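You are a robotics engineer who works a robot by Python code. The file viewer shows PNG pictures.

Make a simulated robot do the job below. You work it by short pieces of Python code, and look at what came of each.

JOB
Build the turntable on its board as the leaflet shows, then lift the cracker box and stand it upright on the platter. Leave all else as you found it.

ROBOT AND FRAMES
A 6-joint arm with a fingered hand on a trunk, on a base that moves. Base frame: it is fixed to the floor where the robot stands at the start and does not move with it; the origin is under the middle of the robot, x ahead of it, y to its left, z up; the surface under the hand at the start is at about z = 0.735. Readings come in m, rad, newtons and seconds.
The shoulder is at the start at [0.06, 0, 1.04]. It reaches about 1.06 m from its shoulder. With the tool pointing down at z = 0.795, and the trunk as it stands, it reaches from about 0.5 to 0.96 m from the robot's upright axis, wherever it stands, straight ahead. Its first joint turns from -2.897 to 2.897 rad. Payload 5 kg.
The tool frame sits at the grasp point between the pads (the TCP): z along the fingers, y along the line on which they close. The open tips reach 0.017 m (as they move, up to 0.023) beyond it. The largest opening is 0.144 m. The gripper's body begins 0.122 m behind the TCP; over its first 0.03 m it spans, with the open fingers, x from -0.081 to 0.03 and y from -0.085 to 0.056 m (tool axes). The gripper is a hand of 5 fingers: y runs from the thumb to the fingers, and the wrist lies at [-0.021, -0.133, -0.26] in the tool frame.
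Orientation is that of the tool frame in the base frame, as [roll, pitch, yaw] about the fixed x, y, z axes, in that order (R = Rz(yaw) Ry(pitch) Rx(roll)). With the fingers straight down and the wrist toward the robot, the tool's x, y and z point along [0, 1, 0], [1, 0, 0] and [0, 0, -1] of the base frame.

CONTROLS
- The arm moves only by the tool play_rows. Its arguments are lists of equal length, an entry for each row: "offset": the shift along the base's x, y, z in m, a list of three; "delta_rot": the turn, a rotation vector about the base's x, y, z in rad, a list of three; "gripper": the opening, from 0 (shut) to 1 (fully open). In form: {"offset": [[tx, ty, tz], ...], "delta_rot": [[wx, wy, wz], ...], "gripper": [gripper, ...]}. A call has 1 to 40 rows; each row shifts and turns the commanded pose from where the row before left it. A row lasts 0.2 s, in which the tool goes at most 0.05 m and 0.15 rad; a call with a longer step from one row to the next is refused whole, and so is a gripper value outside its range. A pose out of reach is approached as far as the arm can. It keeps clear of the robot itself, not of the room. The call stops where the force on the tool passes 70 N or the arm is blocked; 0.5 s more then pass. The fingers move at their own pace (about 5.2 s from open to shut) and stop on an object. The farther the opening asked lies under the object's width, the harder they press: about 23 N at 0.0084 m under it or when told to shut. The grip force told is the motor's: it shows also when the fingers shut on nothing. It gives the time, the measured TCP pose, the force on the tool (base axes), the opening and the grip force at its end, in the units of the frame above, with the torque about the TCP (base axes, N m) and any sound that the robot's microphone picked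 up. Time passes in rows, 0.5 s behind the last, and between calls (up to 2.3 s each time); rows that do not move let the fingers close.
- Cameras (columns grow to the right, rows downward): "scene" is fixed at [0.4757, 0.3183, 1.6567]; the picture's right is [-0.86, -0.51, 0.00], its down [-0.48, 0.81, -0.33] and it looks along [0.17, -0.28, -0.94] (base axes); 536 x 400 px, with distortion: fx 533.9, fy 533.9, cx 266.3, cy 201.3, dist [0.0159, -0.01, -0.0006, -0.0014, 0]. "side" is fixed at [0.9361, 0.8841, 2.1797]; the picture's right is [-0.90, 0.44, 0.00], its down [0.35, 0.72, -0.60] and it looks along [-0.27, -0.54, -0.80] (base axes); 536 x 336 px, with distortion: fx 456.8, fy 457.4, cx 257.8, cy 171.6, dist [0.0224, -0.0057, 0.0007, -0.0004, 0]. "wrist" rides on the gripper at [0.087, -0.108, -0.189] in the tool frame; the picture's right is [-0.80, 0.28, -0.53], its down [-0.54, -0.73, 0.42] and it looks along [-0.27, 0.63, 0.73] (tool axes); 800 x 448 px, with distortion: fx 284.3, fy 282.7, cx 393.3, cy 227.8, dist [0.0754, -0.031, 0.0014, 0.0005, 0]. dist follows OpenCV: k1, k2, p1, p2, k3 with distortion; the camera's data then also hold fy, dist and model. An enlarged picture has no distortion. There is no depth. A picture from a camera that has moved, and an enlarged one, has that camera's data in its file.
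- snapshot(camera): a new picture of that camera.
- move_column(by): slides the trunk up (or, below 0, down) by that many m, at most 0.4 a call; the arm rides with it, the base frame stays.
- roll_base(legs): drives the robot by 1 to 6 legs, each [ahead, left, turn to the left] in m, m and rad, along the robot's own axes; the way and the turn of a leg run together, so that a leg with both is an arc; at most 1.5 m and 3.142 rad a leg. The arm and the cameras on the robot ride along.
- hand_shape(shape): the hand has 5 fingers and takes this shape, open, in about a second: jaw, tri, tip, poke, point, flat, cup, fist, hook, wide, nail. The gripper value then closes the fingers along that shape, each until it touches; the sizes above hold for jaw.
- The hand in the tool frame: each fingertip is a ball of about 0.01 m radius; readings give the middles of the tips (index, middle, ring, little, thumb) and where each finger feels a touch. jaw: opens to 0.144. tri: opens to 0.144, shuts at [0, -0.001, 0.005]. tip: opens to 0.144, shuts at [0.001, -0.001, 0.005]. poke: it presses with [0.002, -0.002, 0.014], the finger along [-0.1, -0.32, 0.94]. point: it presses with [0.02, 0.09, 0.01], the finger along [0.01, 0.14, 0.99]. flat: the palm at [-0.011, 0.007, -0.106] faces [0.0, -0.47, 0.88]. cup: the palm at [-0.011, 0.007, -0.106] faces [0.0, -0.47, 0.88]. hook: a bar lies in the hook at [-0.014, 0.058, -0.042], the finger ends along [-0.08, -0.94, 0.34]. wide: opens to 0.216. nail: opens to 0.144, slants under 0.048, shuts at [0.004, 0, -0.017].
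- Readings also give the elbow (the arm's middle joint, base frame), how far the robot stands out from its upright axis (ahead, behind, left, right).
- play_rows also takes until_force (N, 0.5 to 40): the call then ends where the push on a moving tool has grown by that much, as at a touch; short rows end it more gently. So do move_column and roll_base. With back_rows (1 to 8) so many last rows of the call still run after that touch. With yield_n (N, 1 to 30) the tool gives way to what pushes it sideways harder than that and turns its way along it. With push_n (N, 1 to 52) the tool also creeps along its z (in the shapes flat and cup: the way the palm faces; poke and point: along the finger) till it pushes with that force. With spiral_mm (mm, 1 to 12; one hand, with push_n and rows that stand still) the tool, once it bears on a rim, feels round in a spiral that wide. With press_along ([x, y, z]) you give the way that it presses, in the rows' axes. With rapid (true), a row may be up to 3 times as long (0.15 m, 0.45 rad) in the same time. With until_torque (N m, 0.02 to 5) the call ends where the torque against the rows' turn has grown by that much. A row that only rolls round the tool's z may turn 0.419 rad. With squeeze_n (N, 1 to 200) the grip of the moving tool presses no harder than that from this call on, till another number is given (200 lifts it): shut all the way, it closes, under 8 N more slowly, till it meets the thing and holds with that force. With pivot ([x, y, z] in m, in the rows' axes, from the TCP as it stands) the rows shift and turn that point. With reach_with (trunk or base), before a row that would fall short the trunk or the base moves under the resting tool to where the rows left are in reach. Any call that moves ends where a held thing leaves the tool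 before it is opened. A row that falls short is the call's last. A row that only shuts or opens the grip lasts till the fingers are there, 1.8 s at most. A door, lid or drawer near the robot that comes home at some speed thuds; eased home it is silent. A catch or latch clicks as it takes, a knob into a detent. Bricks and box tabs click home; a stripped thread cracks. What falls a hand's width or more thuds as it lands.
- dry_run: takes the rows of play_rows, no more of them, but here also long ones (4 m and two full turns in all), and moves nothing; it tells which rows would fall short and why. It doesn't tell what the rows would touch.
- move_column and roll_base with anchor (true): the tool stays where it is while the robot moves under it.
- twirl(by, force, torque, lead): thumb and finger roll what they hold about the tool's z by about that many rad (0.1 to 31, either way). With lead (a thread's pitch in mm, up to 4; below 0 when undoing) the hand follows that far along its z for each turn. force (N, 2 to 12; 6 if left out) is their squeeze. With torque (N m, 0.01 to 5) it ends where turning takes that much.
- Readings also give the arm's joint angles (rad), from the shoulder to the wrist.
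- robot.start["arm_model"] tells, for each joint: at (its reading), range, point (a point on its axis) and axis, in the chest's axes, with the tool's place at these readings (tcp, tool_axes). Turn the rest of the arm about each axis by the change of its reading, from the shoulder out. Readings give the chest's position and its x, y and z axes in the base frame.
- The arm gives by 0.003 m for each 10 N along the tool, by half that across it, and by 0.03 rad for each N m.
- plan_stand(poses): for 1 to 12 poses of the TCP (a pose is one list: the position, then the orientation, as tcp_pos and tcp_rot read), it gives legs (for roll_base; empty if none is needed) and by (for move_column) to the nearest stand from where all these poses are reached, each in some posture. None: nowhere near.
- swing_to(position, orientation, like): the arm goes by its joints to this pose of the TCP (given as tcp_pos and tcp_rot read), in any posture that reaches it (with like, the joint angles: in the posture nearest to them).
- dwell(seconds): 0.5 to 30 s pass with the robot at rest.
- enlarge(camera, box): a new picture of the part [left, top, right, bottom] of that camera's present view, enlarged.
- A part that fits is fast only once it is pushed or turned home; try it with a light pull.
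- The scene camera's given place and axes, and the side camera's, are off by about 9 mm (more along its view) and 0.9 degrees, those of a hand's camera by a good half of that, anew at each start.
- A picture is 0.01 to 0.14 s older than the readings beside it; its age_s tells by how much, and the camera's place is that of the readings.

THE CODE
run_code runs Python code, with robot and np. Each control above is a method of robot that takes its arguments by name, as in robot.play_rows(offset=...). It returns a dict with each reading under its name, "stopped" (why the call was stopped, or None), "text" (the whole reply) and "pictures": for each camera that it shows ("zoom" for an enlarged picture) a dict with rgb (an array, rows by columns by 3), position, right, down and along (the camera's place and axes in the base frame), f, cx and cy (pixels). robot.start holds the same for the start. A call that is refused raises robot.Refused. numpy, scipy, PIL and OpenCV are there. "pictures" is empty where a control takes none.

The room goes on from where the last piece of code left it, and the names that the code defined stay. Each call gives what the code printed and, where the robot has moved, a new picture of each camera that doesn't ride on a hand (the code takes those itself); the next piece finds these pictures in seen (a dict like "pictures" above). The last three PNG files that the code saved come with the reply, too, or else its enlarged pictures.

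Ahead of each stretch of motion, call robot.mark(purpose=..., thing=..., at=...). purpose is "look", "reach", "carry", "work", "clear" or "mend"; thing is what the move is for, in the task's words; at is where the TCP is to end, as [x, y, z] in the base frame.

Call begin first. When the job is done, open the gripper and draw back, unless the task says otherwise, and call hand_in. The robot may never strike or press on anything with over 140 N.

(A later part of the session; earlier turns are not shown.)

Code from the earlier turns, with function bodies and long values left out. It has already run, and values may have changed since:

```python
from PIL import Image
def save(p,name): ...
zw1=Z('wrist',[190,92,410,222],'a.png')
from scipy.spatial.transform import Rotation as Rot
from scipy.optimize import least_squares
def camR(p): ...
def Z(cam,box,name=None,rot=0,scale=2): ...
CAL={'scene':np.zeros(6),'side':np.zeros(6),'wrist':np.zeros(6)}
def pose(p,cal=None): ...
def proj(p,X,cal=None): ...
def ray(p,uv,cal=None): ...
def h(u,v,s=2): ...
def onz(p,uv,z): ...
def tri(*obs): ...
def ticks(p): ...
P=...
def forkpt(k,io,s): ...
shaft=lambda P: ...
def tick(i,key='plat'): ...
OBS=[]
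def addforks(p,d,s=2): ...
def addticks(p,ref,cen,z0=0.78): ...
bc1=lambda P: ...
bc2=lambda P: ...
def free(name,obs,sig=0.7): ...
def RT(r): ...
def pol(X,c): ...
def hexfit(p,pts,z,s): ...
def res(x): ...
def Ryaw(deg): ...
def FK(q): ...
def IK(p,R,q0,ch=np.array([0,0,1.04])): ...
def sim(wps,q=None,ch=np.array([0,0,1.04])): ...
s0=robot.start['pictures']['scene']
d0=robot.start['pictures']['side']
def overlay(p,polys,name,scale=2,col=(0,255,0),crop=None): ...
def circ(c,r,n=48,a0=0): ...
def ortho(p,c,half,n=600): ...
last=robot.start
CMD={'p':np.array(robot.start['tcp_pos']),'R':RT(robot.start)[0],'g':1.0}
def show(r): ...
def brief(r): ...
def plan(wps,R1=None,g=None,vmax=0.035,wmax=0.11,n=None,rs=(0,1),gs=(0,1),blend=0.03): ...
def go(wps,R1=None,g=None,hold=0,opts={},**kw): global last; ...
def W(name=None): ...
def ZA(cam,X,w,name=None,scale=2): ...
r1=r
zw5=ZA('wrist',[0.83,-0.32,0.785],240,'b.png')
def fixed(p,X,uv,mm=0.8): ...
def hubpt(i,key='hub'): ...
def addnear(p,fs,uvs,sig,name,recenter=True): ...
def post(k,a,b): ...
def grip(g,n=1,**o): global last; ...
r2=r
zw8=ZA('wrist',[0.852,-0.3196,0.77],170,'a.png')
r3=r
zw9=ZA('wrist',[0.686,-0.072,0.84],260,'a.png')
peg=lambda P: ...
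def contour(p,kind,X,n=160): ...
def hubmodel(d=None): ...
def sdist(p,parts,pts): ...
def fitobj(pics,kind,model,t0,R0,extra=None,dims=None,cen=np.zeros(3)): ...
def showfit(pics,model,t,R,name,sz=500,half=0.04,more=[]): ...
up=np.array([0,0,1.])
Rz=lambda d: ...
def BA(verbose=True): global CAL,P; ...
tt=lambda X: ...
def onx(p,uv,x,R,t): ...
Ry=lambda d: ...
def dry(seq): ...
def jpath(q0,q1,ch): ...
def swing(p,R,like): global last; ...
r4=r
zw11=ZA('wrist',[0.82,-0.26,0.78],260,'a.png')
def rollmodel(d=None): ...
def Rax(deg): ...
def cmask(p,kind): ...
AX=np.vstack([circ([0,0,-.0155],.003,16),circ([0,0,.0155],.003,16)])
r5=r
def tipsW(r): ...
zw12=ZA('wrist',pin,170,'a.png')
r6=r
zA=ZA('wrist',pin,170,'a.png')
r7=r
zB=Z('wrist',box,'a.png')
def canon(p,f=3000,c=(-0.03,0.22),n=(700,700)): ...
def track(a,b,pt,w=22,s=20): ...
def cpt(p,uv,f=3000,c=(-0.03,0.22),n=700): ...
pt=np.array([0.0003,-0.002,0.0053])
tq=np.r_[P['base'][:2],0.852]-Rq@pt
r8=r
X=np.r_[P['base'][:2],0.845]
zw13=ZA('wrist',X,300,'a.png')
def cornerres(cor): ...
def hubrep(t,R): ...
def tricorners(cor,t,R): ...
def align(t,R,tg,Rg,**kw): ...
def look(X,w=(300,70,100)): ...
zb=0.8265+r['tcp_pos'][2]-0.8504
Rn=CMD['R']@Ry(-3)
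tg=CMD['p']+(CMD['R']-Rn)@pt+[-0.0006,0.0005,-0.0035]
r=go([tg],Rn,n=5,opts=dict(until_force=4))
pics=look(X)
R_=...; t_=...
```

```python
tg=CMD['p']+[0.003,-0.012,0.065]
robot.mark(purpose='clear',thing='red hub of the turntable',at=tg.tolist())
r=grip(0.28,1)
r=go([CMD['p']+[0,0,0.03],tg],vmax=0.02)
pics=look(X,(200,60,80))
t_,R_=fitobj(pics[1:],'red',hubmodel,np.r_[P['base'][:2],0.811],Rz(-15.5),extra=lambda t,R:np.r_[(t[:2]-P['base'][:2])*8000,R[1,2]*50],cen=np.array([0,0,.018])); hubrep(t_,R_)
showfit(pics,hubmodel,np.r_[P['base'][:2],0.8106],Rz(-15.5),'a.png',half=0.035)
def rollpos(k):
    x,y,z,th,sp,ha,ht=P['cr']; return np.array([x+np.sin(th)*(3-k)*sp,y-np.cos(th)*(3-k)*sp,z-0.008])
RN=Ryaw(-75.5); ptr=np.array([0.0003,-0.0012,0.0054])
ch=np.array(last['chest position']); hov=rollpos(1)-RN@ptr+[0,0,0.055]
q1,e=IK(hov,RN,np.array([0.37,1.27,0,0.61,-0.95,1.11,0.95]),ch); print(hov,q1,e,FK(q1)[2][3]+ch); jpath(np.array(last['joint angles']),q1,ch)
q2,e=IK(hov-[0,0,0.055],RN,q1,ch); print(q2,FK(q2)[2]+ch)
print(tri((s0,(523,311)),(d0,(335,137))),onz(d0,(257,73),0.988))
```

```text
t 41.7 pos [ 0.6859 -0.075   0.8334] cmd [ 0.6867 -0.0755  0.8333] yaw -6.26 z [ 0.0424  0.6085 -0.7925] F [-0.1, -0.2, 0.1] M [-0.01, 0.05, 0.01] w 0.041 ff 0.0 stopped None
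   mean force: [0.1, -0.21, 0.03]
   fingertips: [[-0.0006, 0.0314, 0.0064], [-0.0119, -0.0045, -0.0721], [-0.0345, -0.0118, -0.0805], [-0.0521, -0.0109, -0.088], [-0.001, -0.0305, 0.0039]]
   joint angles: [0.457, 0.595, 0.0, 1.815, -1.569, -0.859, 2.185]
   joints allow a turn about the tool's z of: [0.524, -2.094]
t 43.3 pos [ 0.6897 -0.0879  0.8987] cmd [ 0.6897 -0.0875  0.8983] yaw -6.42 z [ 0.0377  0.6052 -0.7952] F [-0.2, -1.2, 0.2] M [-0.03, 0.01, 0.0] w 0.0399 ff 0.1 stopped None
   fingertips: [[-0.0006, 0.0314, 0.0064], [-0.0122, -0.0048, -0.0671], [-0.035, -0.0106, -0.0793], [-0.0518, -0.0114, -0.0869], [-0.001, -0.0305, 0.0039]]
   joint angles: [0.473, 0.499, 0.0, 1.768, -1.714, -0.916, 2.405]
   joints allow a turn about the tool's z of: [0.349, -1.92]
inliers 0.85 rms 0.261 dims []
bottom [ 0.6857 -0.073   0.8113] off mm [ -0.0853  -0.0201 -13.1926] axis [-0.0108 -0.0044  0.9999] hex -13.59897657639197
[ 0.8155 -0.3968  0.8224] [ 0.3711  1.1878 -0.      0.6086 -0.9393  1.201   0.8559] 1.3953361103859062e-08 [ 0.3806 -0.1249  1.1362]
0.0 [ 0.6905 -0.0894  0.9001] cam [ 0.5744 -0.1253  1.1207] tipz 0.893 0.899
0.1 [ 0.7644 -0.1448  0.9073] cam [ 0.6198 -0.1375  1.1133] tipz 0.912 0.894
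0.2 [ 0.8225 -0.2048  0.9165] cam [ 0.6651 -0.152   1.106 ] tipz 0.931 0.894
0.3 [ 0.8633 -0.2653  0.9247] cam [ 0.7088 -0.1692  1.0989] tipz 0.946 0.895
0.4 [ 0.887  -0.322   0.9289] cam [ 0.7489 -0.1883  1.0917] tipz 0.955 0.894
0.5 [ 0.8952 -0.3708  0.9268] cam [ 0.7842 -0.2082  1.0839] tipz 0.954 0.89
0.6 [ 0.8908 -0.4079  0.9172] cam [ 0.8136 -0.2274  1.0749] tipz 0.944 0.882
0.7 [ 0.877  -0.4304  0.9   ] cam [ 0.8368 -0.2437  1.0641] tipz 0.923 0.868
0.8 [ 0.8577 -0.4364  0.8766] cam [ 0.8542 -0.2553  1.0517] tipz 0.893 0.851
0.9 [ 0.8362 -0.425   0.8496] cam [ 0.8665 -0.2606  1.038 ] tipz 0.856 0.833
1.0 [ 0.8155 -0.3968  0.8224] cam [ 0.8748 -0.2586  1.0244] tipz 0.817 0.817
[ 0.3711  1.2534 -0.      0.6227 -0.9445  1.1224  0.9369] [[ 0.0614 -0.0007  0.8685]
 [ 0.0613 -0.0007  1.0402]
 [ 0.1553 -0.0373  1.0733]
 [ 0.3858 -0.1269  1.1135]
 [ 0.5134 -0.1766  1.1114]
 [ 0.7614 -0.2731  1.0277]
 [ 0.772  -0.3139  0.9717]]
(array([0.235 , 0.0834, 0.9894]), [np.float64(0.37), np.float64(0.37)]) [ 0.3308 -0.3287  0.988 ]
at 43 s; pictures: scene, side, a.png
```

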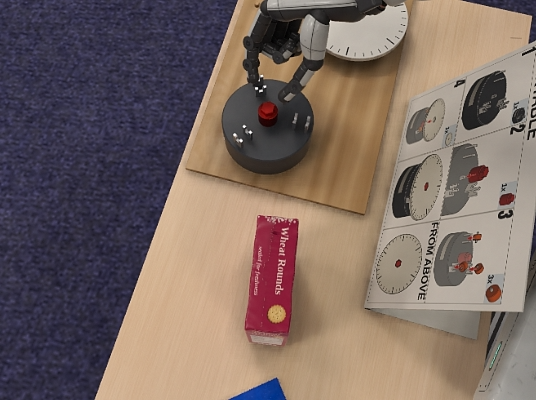

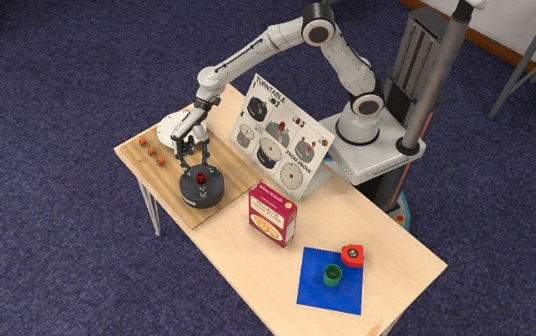

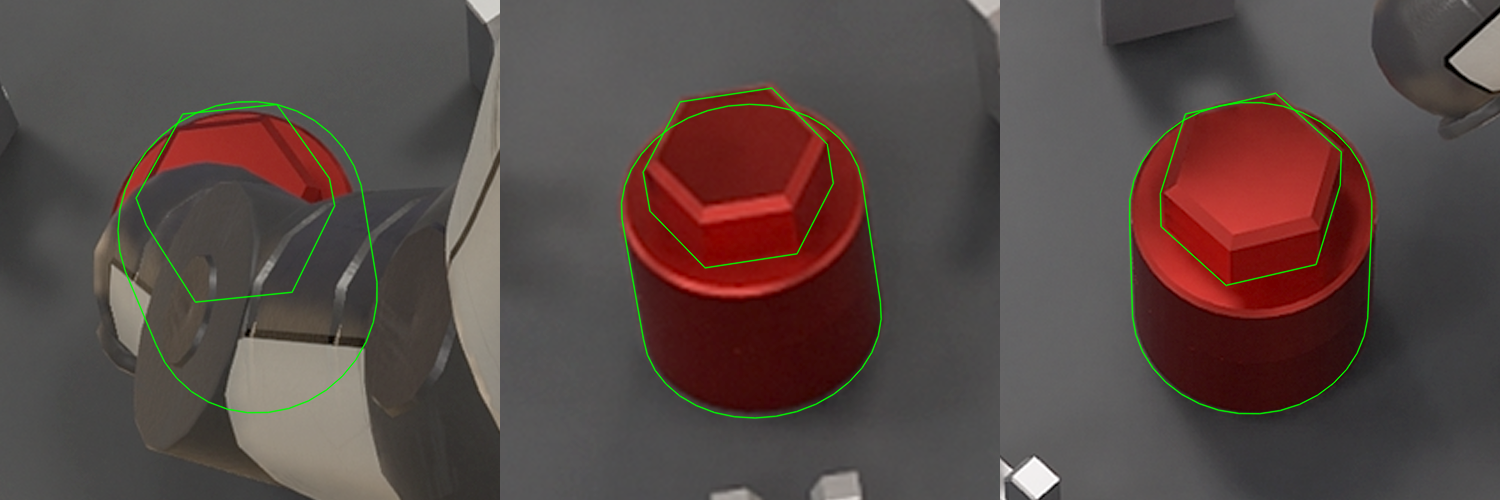

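```python
robot.mark(purpose='reach',thing='first roller of the turntable',at=(rollpos(1)-RN@ptr).tolist())
r=swing(hov,RN,q1); r9=r; print(r['elbow'],r['chest position'])
zw14=ZA('wrist',rollpos(1)+[0,0.02,0.01],240,'a.png'); zd16=ZA('side',rollpos(1)+[0,0,0.03],70,'b.png',2)
```

```text
t 47.5 pos [ 0.8158 -0.3971  0.8237] cmd [ 0.8155 -0.3968  0.8224] yaw -75.28 z [ 0.0026 -0.002  -1.    ] F [0.1, 0.5, 0.2] M [0.0, 0.0, 0.03] w 0.04 ff 0.1 stopped None
   fingertips: [[-0.0006, 0.0314, 0.0064], [-0.0122, -0.0048, -0.0671], [-0.035, -0.0106, -0.0793], [-0.0518, -0.0114, -0.0869], [-0.001, -0.0305, 0.0039]]
   joint angles: [0.372, 1.175, 0.0, 0.627, -0.937, 1.187, 0.862]
[0.3771, -0.1234, 1.1397] [0.0022, -0.0001, 1.0398]
at 48 s; pictures: scene, side, a.png, b.png
```

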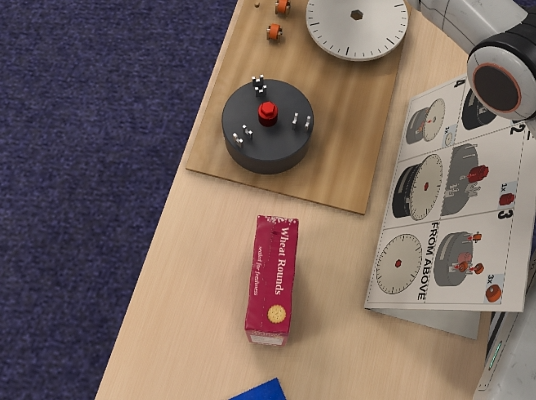

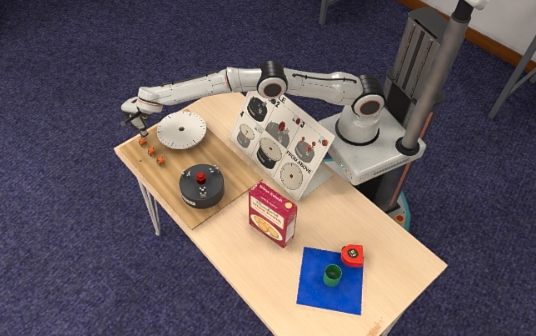

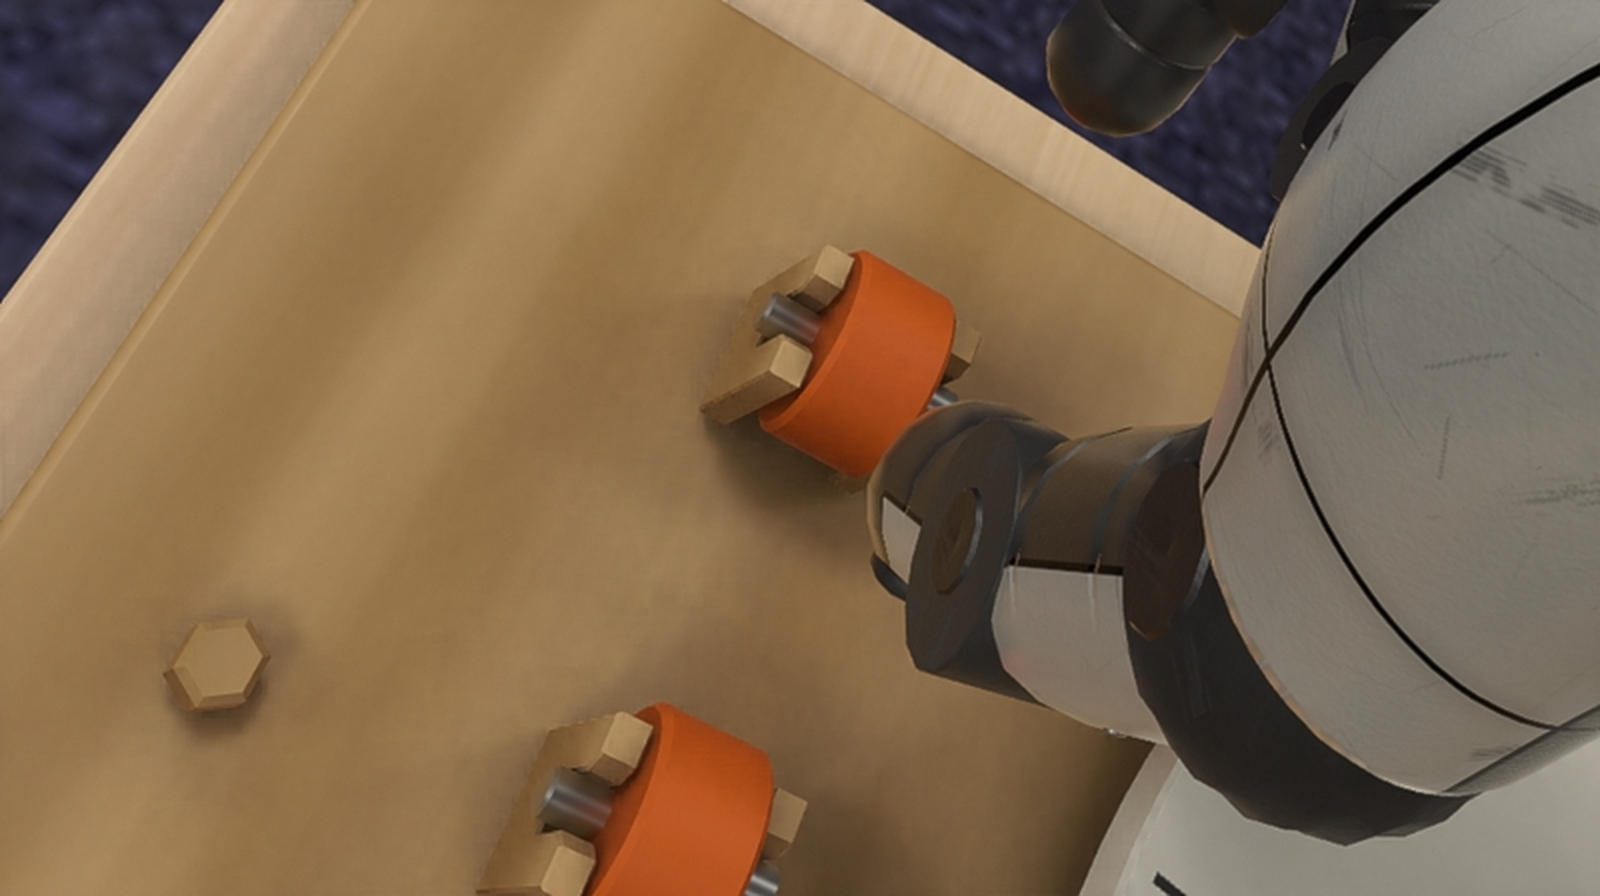

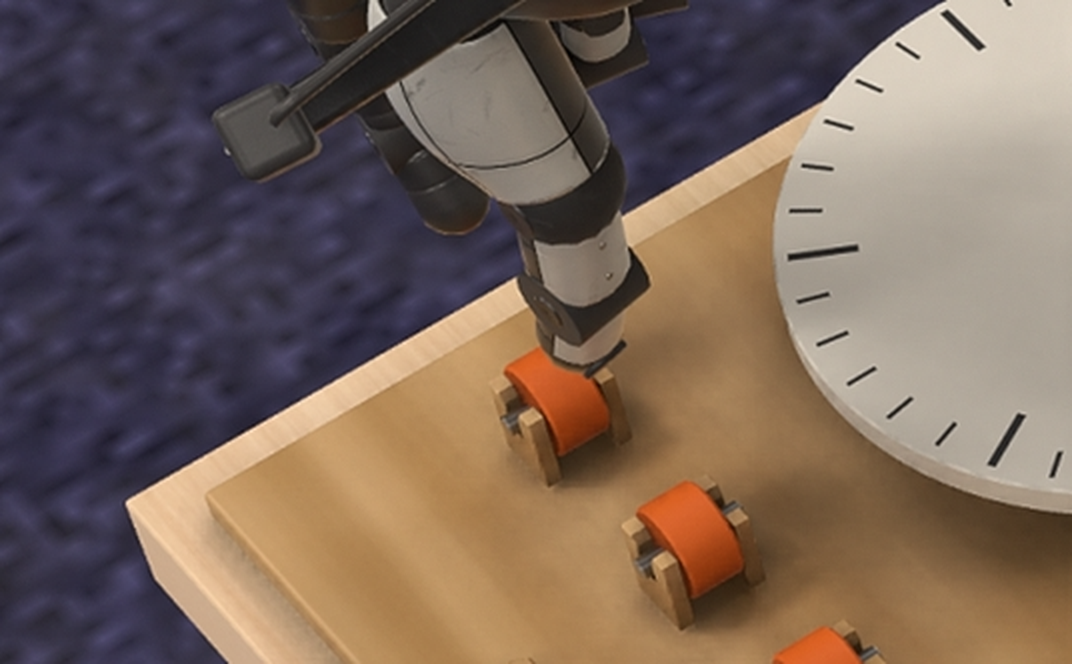

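```python
CAL['w%d'%zw14['st']]=np.zeros(6)
for f,uv in ((post(1,1,-1),(833,266)),(post(1,1,1),(791,363)),(post(2,1,-1),(626,739)),(peg,(221,660))): OBS.append((zw14,f,h(*uv),1,'post'))
fixed(zw14,tipsW(r9)[0],h(1119,64)); fixed(zd16,tipsW(r9)[0],h(452,198))
BA(False); print(P['cr'],P['base'],CAL['wrist'],CAL['w%d'%zw14['st']],rollpos(1))
def truetool(p):
    # tool pose implied by the corrected wrist camera pose
    t,R=pose(p); Rt=R@HE[1].T; return Rt,t-Rt@HE[0]
def handeye():
    global HE
    ts=[];Rs=[]
    for rr,p in PAIRS:
        R,t=RT(rr); a,b=pose(p,{'wrist':CAL['wrist']}); ts.append((a-t)@R); Rs.append(R.T@b)
    HE=(np.mean(ts,0),Rot.from_matrix(Rs).mean().as_matrix())
PAIRS=[(robot.start,zw1),(r1,zw5),(r2,zw8),(r3,zw9),(r4,zw11),(r5,zw12),(r6,zA),(r7,zB),(r8,zw13),(r9,zw14)]; handeye(); print(HE[0],truetool(zw14)[1],truetool(zw13)[1])
tg=rollpos(1)-RN@np.array([0,-0.001,0.0054])
r=go([tg],vmax=0.018); print(tipsW(r)[[0,4]].mean(0)-rollpos(1))
zw15=ZA('wrist',rollpos(1),170,'a.png'); PAIRS.append((r,zw15))
```

```text
rms 0.5938838900657705
[ 0.7827 -0.2701  0.7705  0.2527  0.065   0.0113  0.0076] [ 0.6856 -0.0729  0.837  -0.7952  0.0489  0.071   0.0076] [ 0.004  -0.0031 -0.0022 -0.0016  0.0037 -0.0025] [-0.0003 -0.0004  0.0002  0.0013 -0.0006  0.0003] [ 0.8152 -0.396   0.7625]
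[ 0.087  -0.1057 -0.1939] [ 0.8145 -0.3968  0.8229] [ 0.6875 -0.0764  0.8565]
t 48.9 pos [ 0.814  -0.3974  0.7673] cmd [ 0.8155 -0.397   0.7679] yaw -75.28 z [ 0.0021 -0.0001 -1.    ] F [0.0, -0.6, 0.2] M [-0.02, -0.01, 0.01] w 0.04 ff 0.0 stopped None
   fingertips: [[-0.0006, 0.0314, 0.0064], [-0.0122, -0.0048, -0.0671], [-0.035, -0.0106, -0.0793], [-0.0518, -0.0114, -0.0869], [-0.001, -0.0305, 0.0039]]
   joint angles: [0.374, 1.237, 0.0, 0.648, -0.942, 1.107, 0.946]
   joints allow a turn about the tool's z of: [0.0, -0.698]
[-0.0019 -0.0021 -0.0003]
at 49 s; pictures: scene, side, a.png
```

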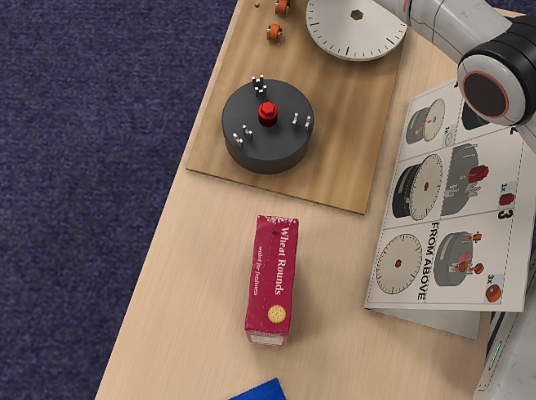

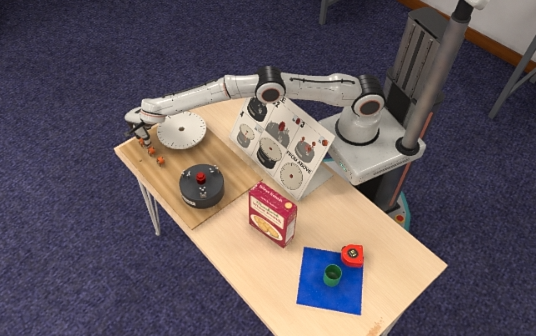

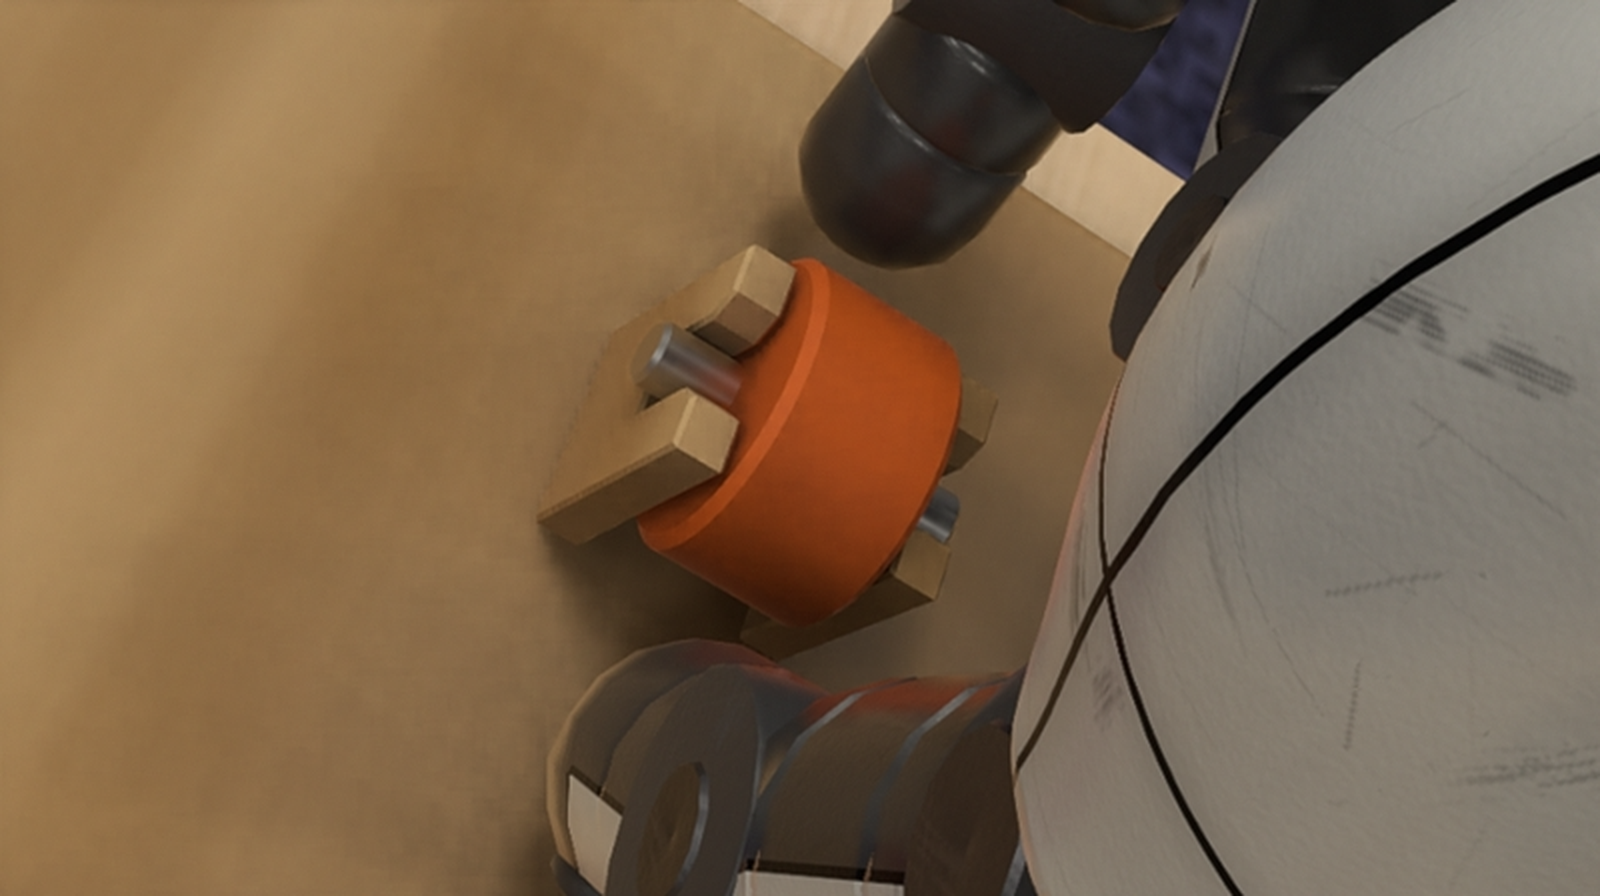

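```python
def station(p,obs,sig=0.8):
    k='w%d'%p['st']; Xs=np.array([o[0] for o in obs]); U=np.array([h(*o[1]) for o in obs])
    def f(x): return np.r_[((proj(p,Xs,{'wrist':CAL['wrist'],k:x})-U)/sig).ravel(),x/np.array([.0006]*3+[.002]*3)]
    s=least_squares(f,np.zeros(6),x_scale=1e-3); CAL[k]=s.x; print('station res',np.round(s.fun,1))
station(zw15,[(post(1,1,-1)(P),(766,280)),(post(1,1,1)(P),(707,432)),(post(1,-1,1)(P),(922,561))])
Rt,t=truetool(zw15); d=(rollpos(1)-t)@Rt; print('roller in tool',d,t)
if abs(d[0])<0.002 and abs(d[2]-0.0054)<0.0013:
    r=grip(0.0,2,squeeze_n=4)
    zw16=ZA('wrist',rollpos(1),170,'a.png'); PAIRS.append((r,zw16))
```

```text
station res [-0.2 -1.1 -0.5  0.3  0.7  0.9  0.4  0.9 -0.9 -0.8  0.4 -0.1]
roller in tool [ 0.0018 -0.0002  0.0054] [ 0.8135 -0.3966  0.7678]
t 50.6 pos [ 0.8141 -0.3974  0.7678] cmd [ 0.8155 -0.397   0.7679] yaw -75.28 z [ 0.0021 -0.0001 -1.    ] F [0.8, 0.6, -1.3] M [-0.01, 0.01, 0.0] w 0.022 ff 4.0 stopped None
   mean force: [0.04, 0.18, 0.14]
   fingertips: [[0.0012, 0.02, 0.0062], [-0.0117, -0.005, -0.0766], [-0.0344, -0.0093, -0.0872], [-0.052, -0.0097, -0.0958], [-0.0001, -0.0244, 0.0048]]
   touch: [[0.0017, 0.013, 0.0061], -, -, -, [0.0001, -0.0146, 0.0046]]
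   joint angles: [0.374, 1.237, 0.0, 0.648, -0.942, 1.107, 0.946]
   joints allow a turn about the tool's z of: [0.0, -0.698]
at 51 s; pictures: scene, side, a.png
```

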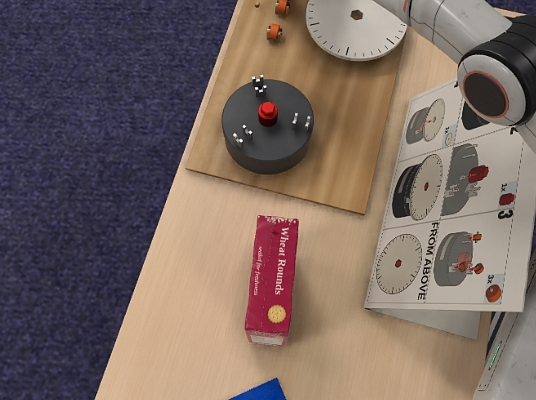

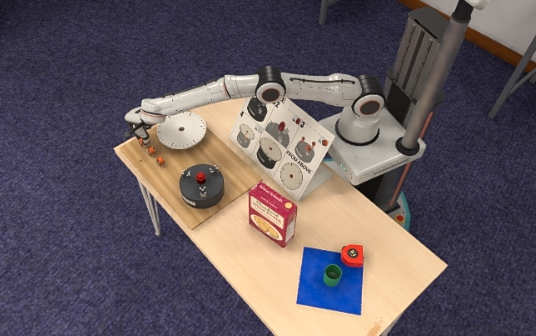

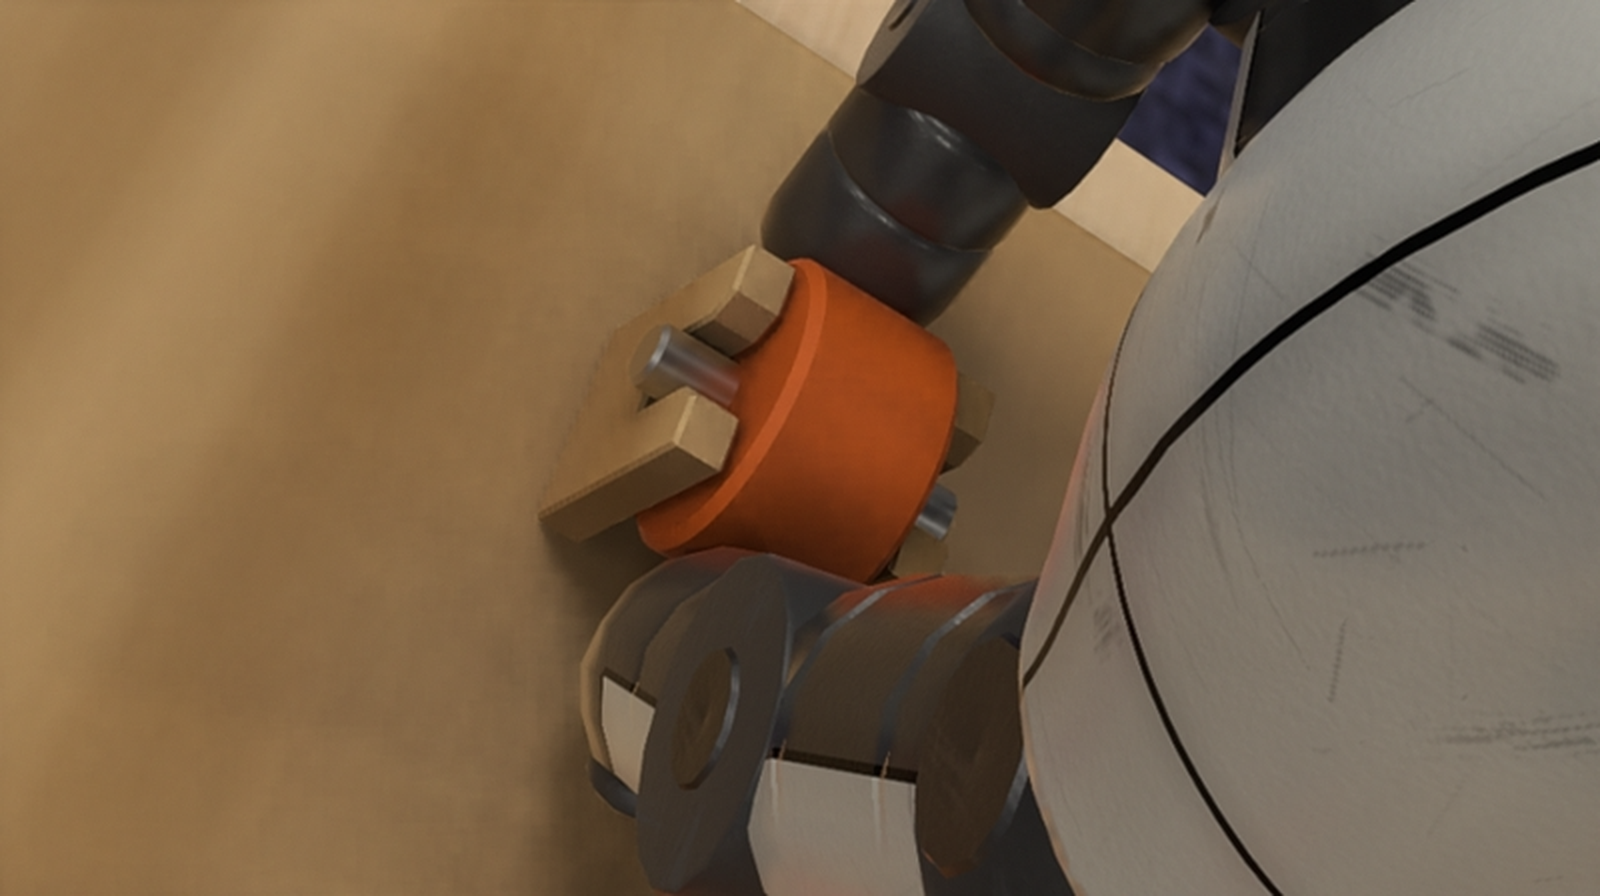

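```python
def forkc(k,z):
    cx,cy,_,th,ri,ro,t=P['base']; a=th+{'A':0,'C':1,'B':2}[k]*2*np.pi/3; r=(ri+ro)/2; return np.array([cx+r*np.cos(a),cy+r*np.sin(a),z])
inh=np.array([0.001,-0.0012,0.0054])
tg=forkc('B',0.855)-RN@inh
robot.mark(purpose='carry',thing='first roller of the turntable',at=(tg-[0,0,0.025]).tolist())
p0=CMD['p'].copy()
r=go([p0+[0,0,0.06],tg+[0.012,-0.02,0.02],tg],vmax=0.032,blend=0.03)
pics=look(forkc('B',0.845),(220,70,100)); PAIRS.append((r,pics[0]))
def sv(p,name,s=2): Image.fromarray(p['rgb']).resize((p['rgb'].shape[1]*s,p['rgb'].shape[0]*s),Image.LANCZOS).save(name)
sv(pics[0],'a.png');sv(pics[1],'b.png');sv(pics[2],'c.png',1)
```

```text
t 55.8 pos [ 0.6269 -0.0894  0.8604] cmd [ 0.6269 -0.0893  0.8604] yaw -75.39 z [-0.0004  0.0057 -1.    ] F [-0.1, 0.1, -1.0] M [0.02, 0.01, 0.01] w 0.0196 ff 4.1 stopped None
   fingertips: [[0.0006, 0.0224, 0.0054], [-0.012, -0.0056, -0.0786], [-0.0358, -0.0079, -0.0872], [-0.052, -0.0097, -0.0958], [0.0001, -0.024, 0.0055]]
   touch: [[0.0013, 0.0137, 0.0059], -, -, -, [0.0003, -0.0136, 0.0054]]
   joint angles: [-0.065, 0.391, 0.0, 1.869, -1.117, 1.089, 1.611]
   joints allow a turn about the tool's z of: [2.618, -0.873]
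at 56 s; pictures: scene, side, a.png, b.png, c.png
```

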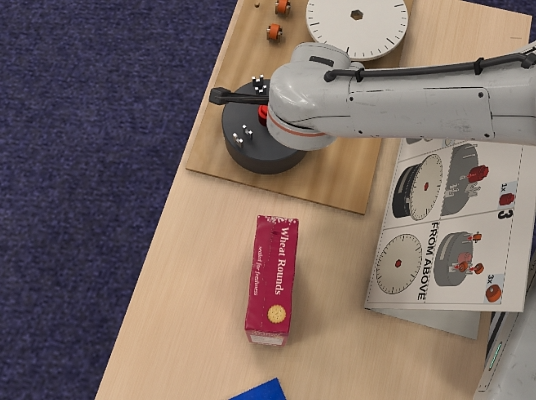

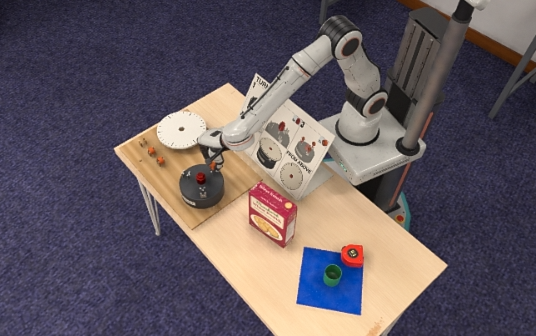

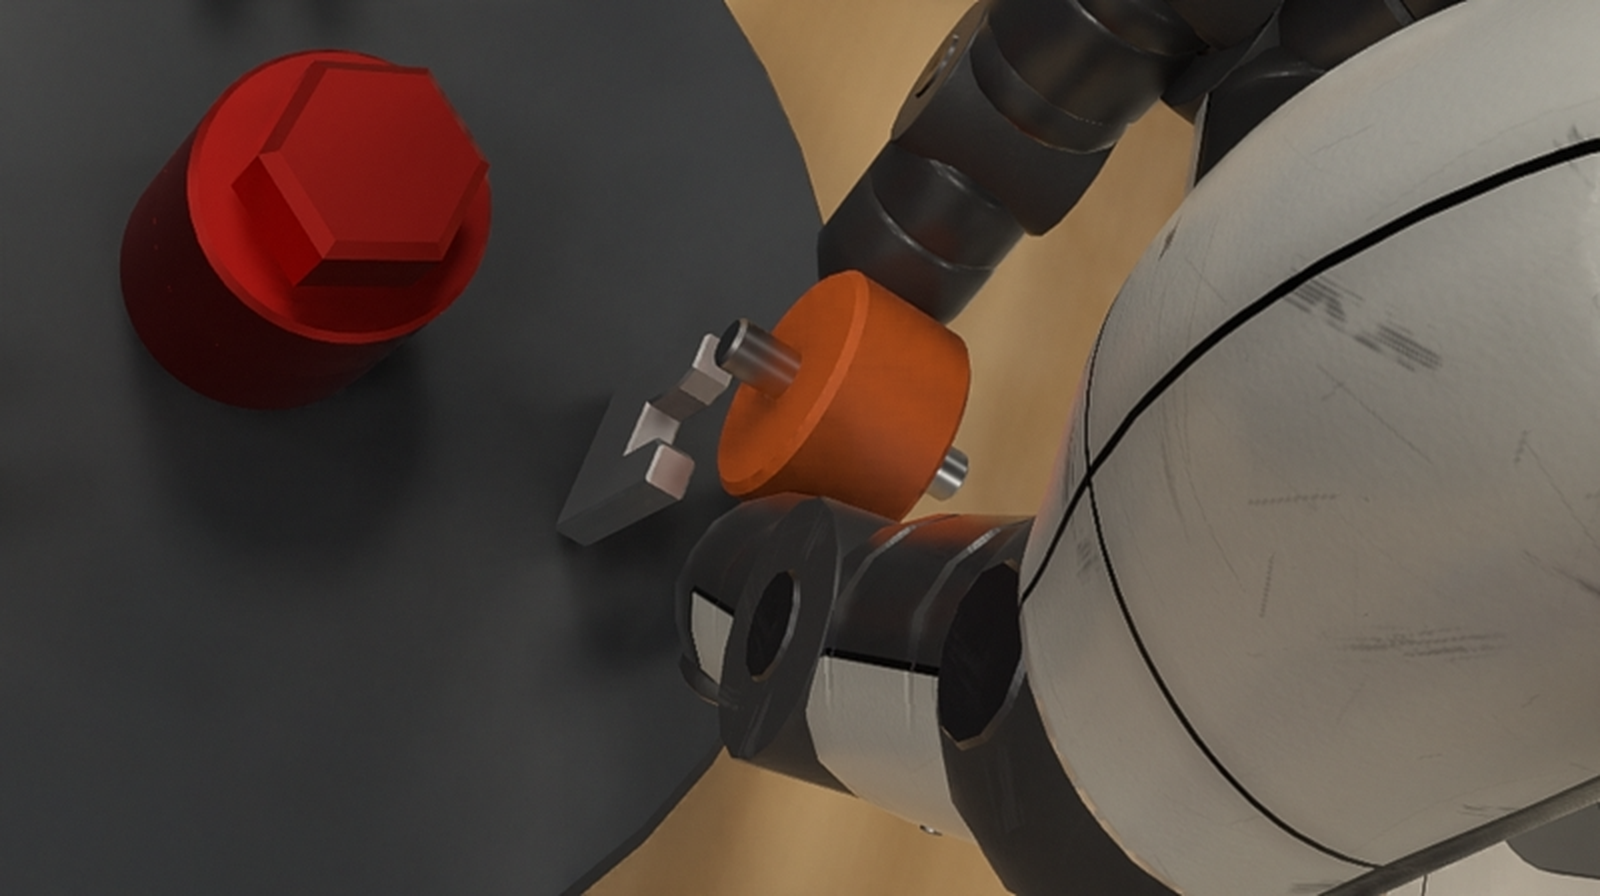

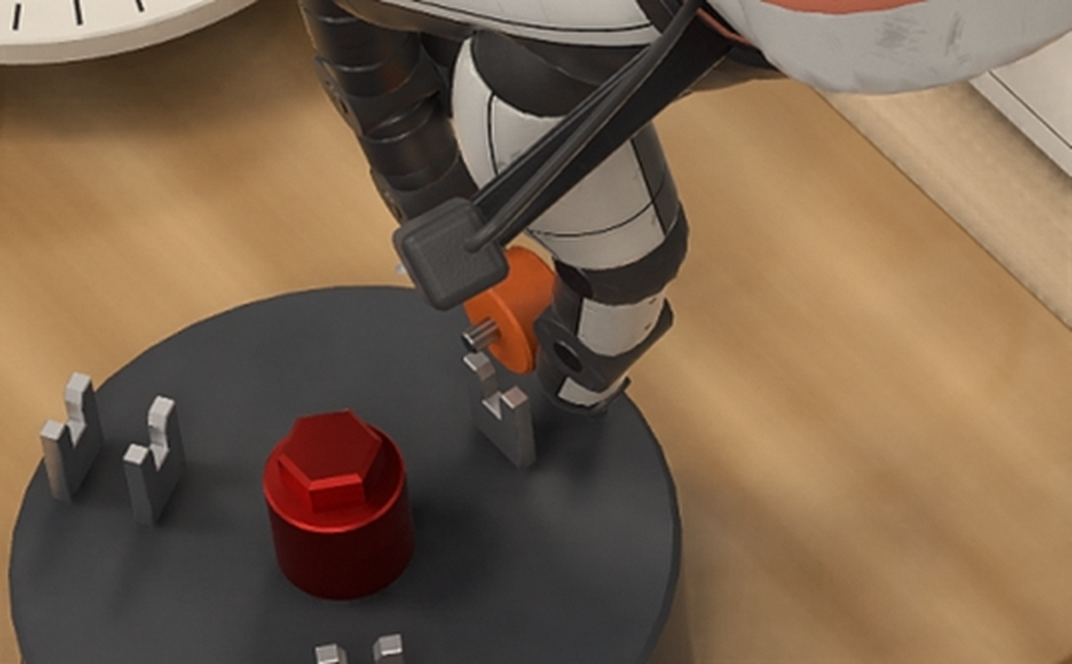

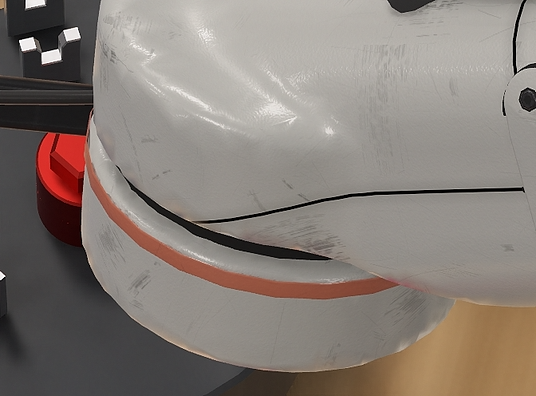

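```python
def forkloc(k,rad,tan,z):
    cx,cy,zt,th,ri,ro,t=P['base']; a=th+{'A':0,'C':1,'B':2}[k]*2*np.pi/3; return np.array([cx+rad*np.cos(a)-tan*np.sin(a),cy+rad*np.sin(a)+tan*np.cos(a),zt+z])
hubtop=np.r_[P['base'][:2],P['shz'][0]-0.0133+0.0403]
hc=np.mean([(329,68),(430,69),(488,163),(442,243),(333,243),(279,150)],0)
station(pics[0],[(forkpt('B',0,-1)(P),(670,471)),(forkpt('B',0,1)(P),(716,359)),(forkloc('B',0.0464,-0.0101,-0.026),(557,525))])
print('hubtop',proj(pics[0],hubtop)*2+.5,hc)
def endres(obs,k=4):
    def f(t,R):
        o=[]
        for p,uv,s in obs:
            X=t+R[:,2]*0.0155*s; tt_,RR=pose(p); o+=list(k*((X-tt_)@RR)[2]/p['f']*1000*(proj(p,X)-h(*uv)))
        return np.array(o)
    return f
def rollrep(k,t,R):
    c=forkc(k,P['base'][2]); e=c-np.r_[P['base'][:2],c[2]]; e/=np.linalg.norm(e); f=np.cross(up,e); a=R[:,2]*np.sign(R[:,2]@e)
    print('centre',t,'rad,tan,z mm',np.round(1000*np.array([(t-c)@e,(t-c)@f,(t-c)[2]]),2),'yaw err',round(np.degrees(a@f),1),'outer end up',round(np.degrees(a[2]),1))
print(tri((pics[0],h(729,346)),(pics[1],h(469,342))))
t_,R_=fitobj(pics[:2],'or',rollmodel,forkc('B',0.855),Rax(14.5),extra=endres([(pics[0],(729,346),1),(pics[1],(469,342),1)])); rollrep('B',t_,R_)
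Rt,t=truetool(pics[0]); print('in tool',(t_-t)@Rt,R_[:,2]@Rt,t)
showfit(pics[:2],rollmodel,t_,R_,'a.png',sz=700,half=0.03,more=[t_+AX@R_.T])
```

```text
station res [ 0.8 -0.5  1.2 -0.8 -2.3  1.6 -0.6  0.7 -1.  -1.1 -1.   0.2]
hubtop [377.5201 152.2828] [383.5 156. ]
(array([ 0.6449, -0.0811,  0.86  ]), [np.float64(0.2), np.float64(0.2)])
inliers 0.45 rms 0.281 dims []
centre [ 0.6289 -0.0884  0.8551] rad,tan,z mm [-1.11  0.79 18.12] yaw err -0.4 outer end up 2.2
in tool [0.0026 0.0001 0.0047] [0.9992 0.0105 0.0394] [ 0.6263 -0.0889  0.8598]
at 56 s; pictures: a.png
```

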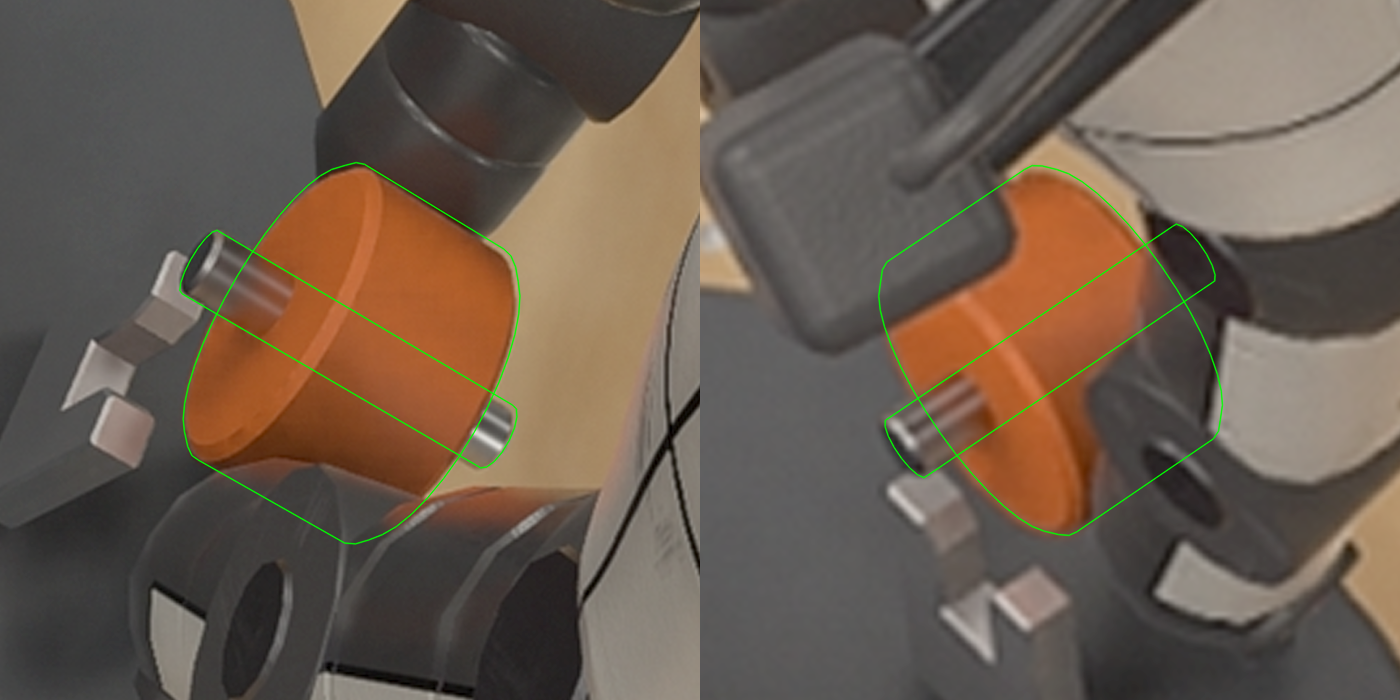

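```python
def seat(k,t,R,frac=0.7,F=3):
    c=forkc(k,P['base'][2]); e=c-np.r_[P['base'][:2],c[2]]; e/=np.linalg.norm(e); a=R[:,2]*np.sign(R[:,2]@e)
    dR=Rot.from_rotvec(frac*np.cross(a,e)).as_matrix(); o=dR@(CMD['p']-t)
    tg=c+o+[0,0,-0.009]
    robot.mark(purpose='work',thing='roller into its fork',at=(tg+[0,0,0.002]).tolist())
    return go([c+o+[0,0,0.0145],tg],dR@CMD['R'],n=10,rs=(0,0.15),blend=0.001,opts=dict(until_force=F))
r=seat('B',t_,R_)
pics=look(forkc('B',0.835),(220,70,100)); PAIRS.append((r,pics[0])); sv(pics[0],'a.png');sv(pics[1],'b.png')
```

```text
t 58.1 pos [ 0.6267 -0.0895  0.8336] cmd [ 0.6255 -0.0888  0.8332] yaw -75.33 z [ 0.0247  0.0081 -0.9997] F [0.0, -0.2, 0.9] M [-0.03, 0.04, 0.0] w 0.0196 ff 4.4 stopped None
   fingertips: [[0.0006, 0.0224, 0.0054], [-0.012, -0.0056, -0.0786], [-0.0358, -0.0079, -0.0872], [-0.052, -0.0097, -0.0958], [0.0001, -0.024, 0.0055]]
   touch: [[0.0012, 0.0144, 0.0062], -, -, -, [0.0001, -0.0145, 0.0058]]
   joint angles: [-0.063, 0.421, 0.0, 1.906, -1.145, 1.014, 1.717]
   joints allow a turn about the tool's z of: [2.618, -0.873]
at 58 s; pictures: scene, side, a.png, b.png
```

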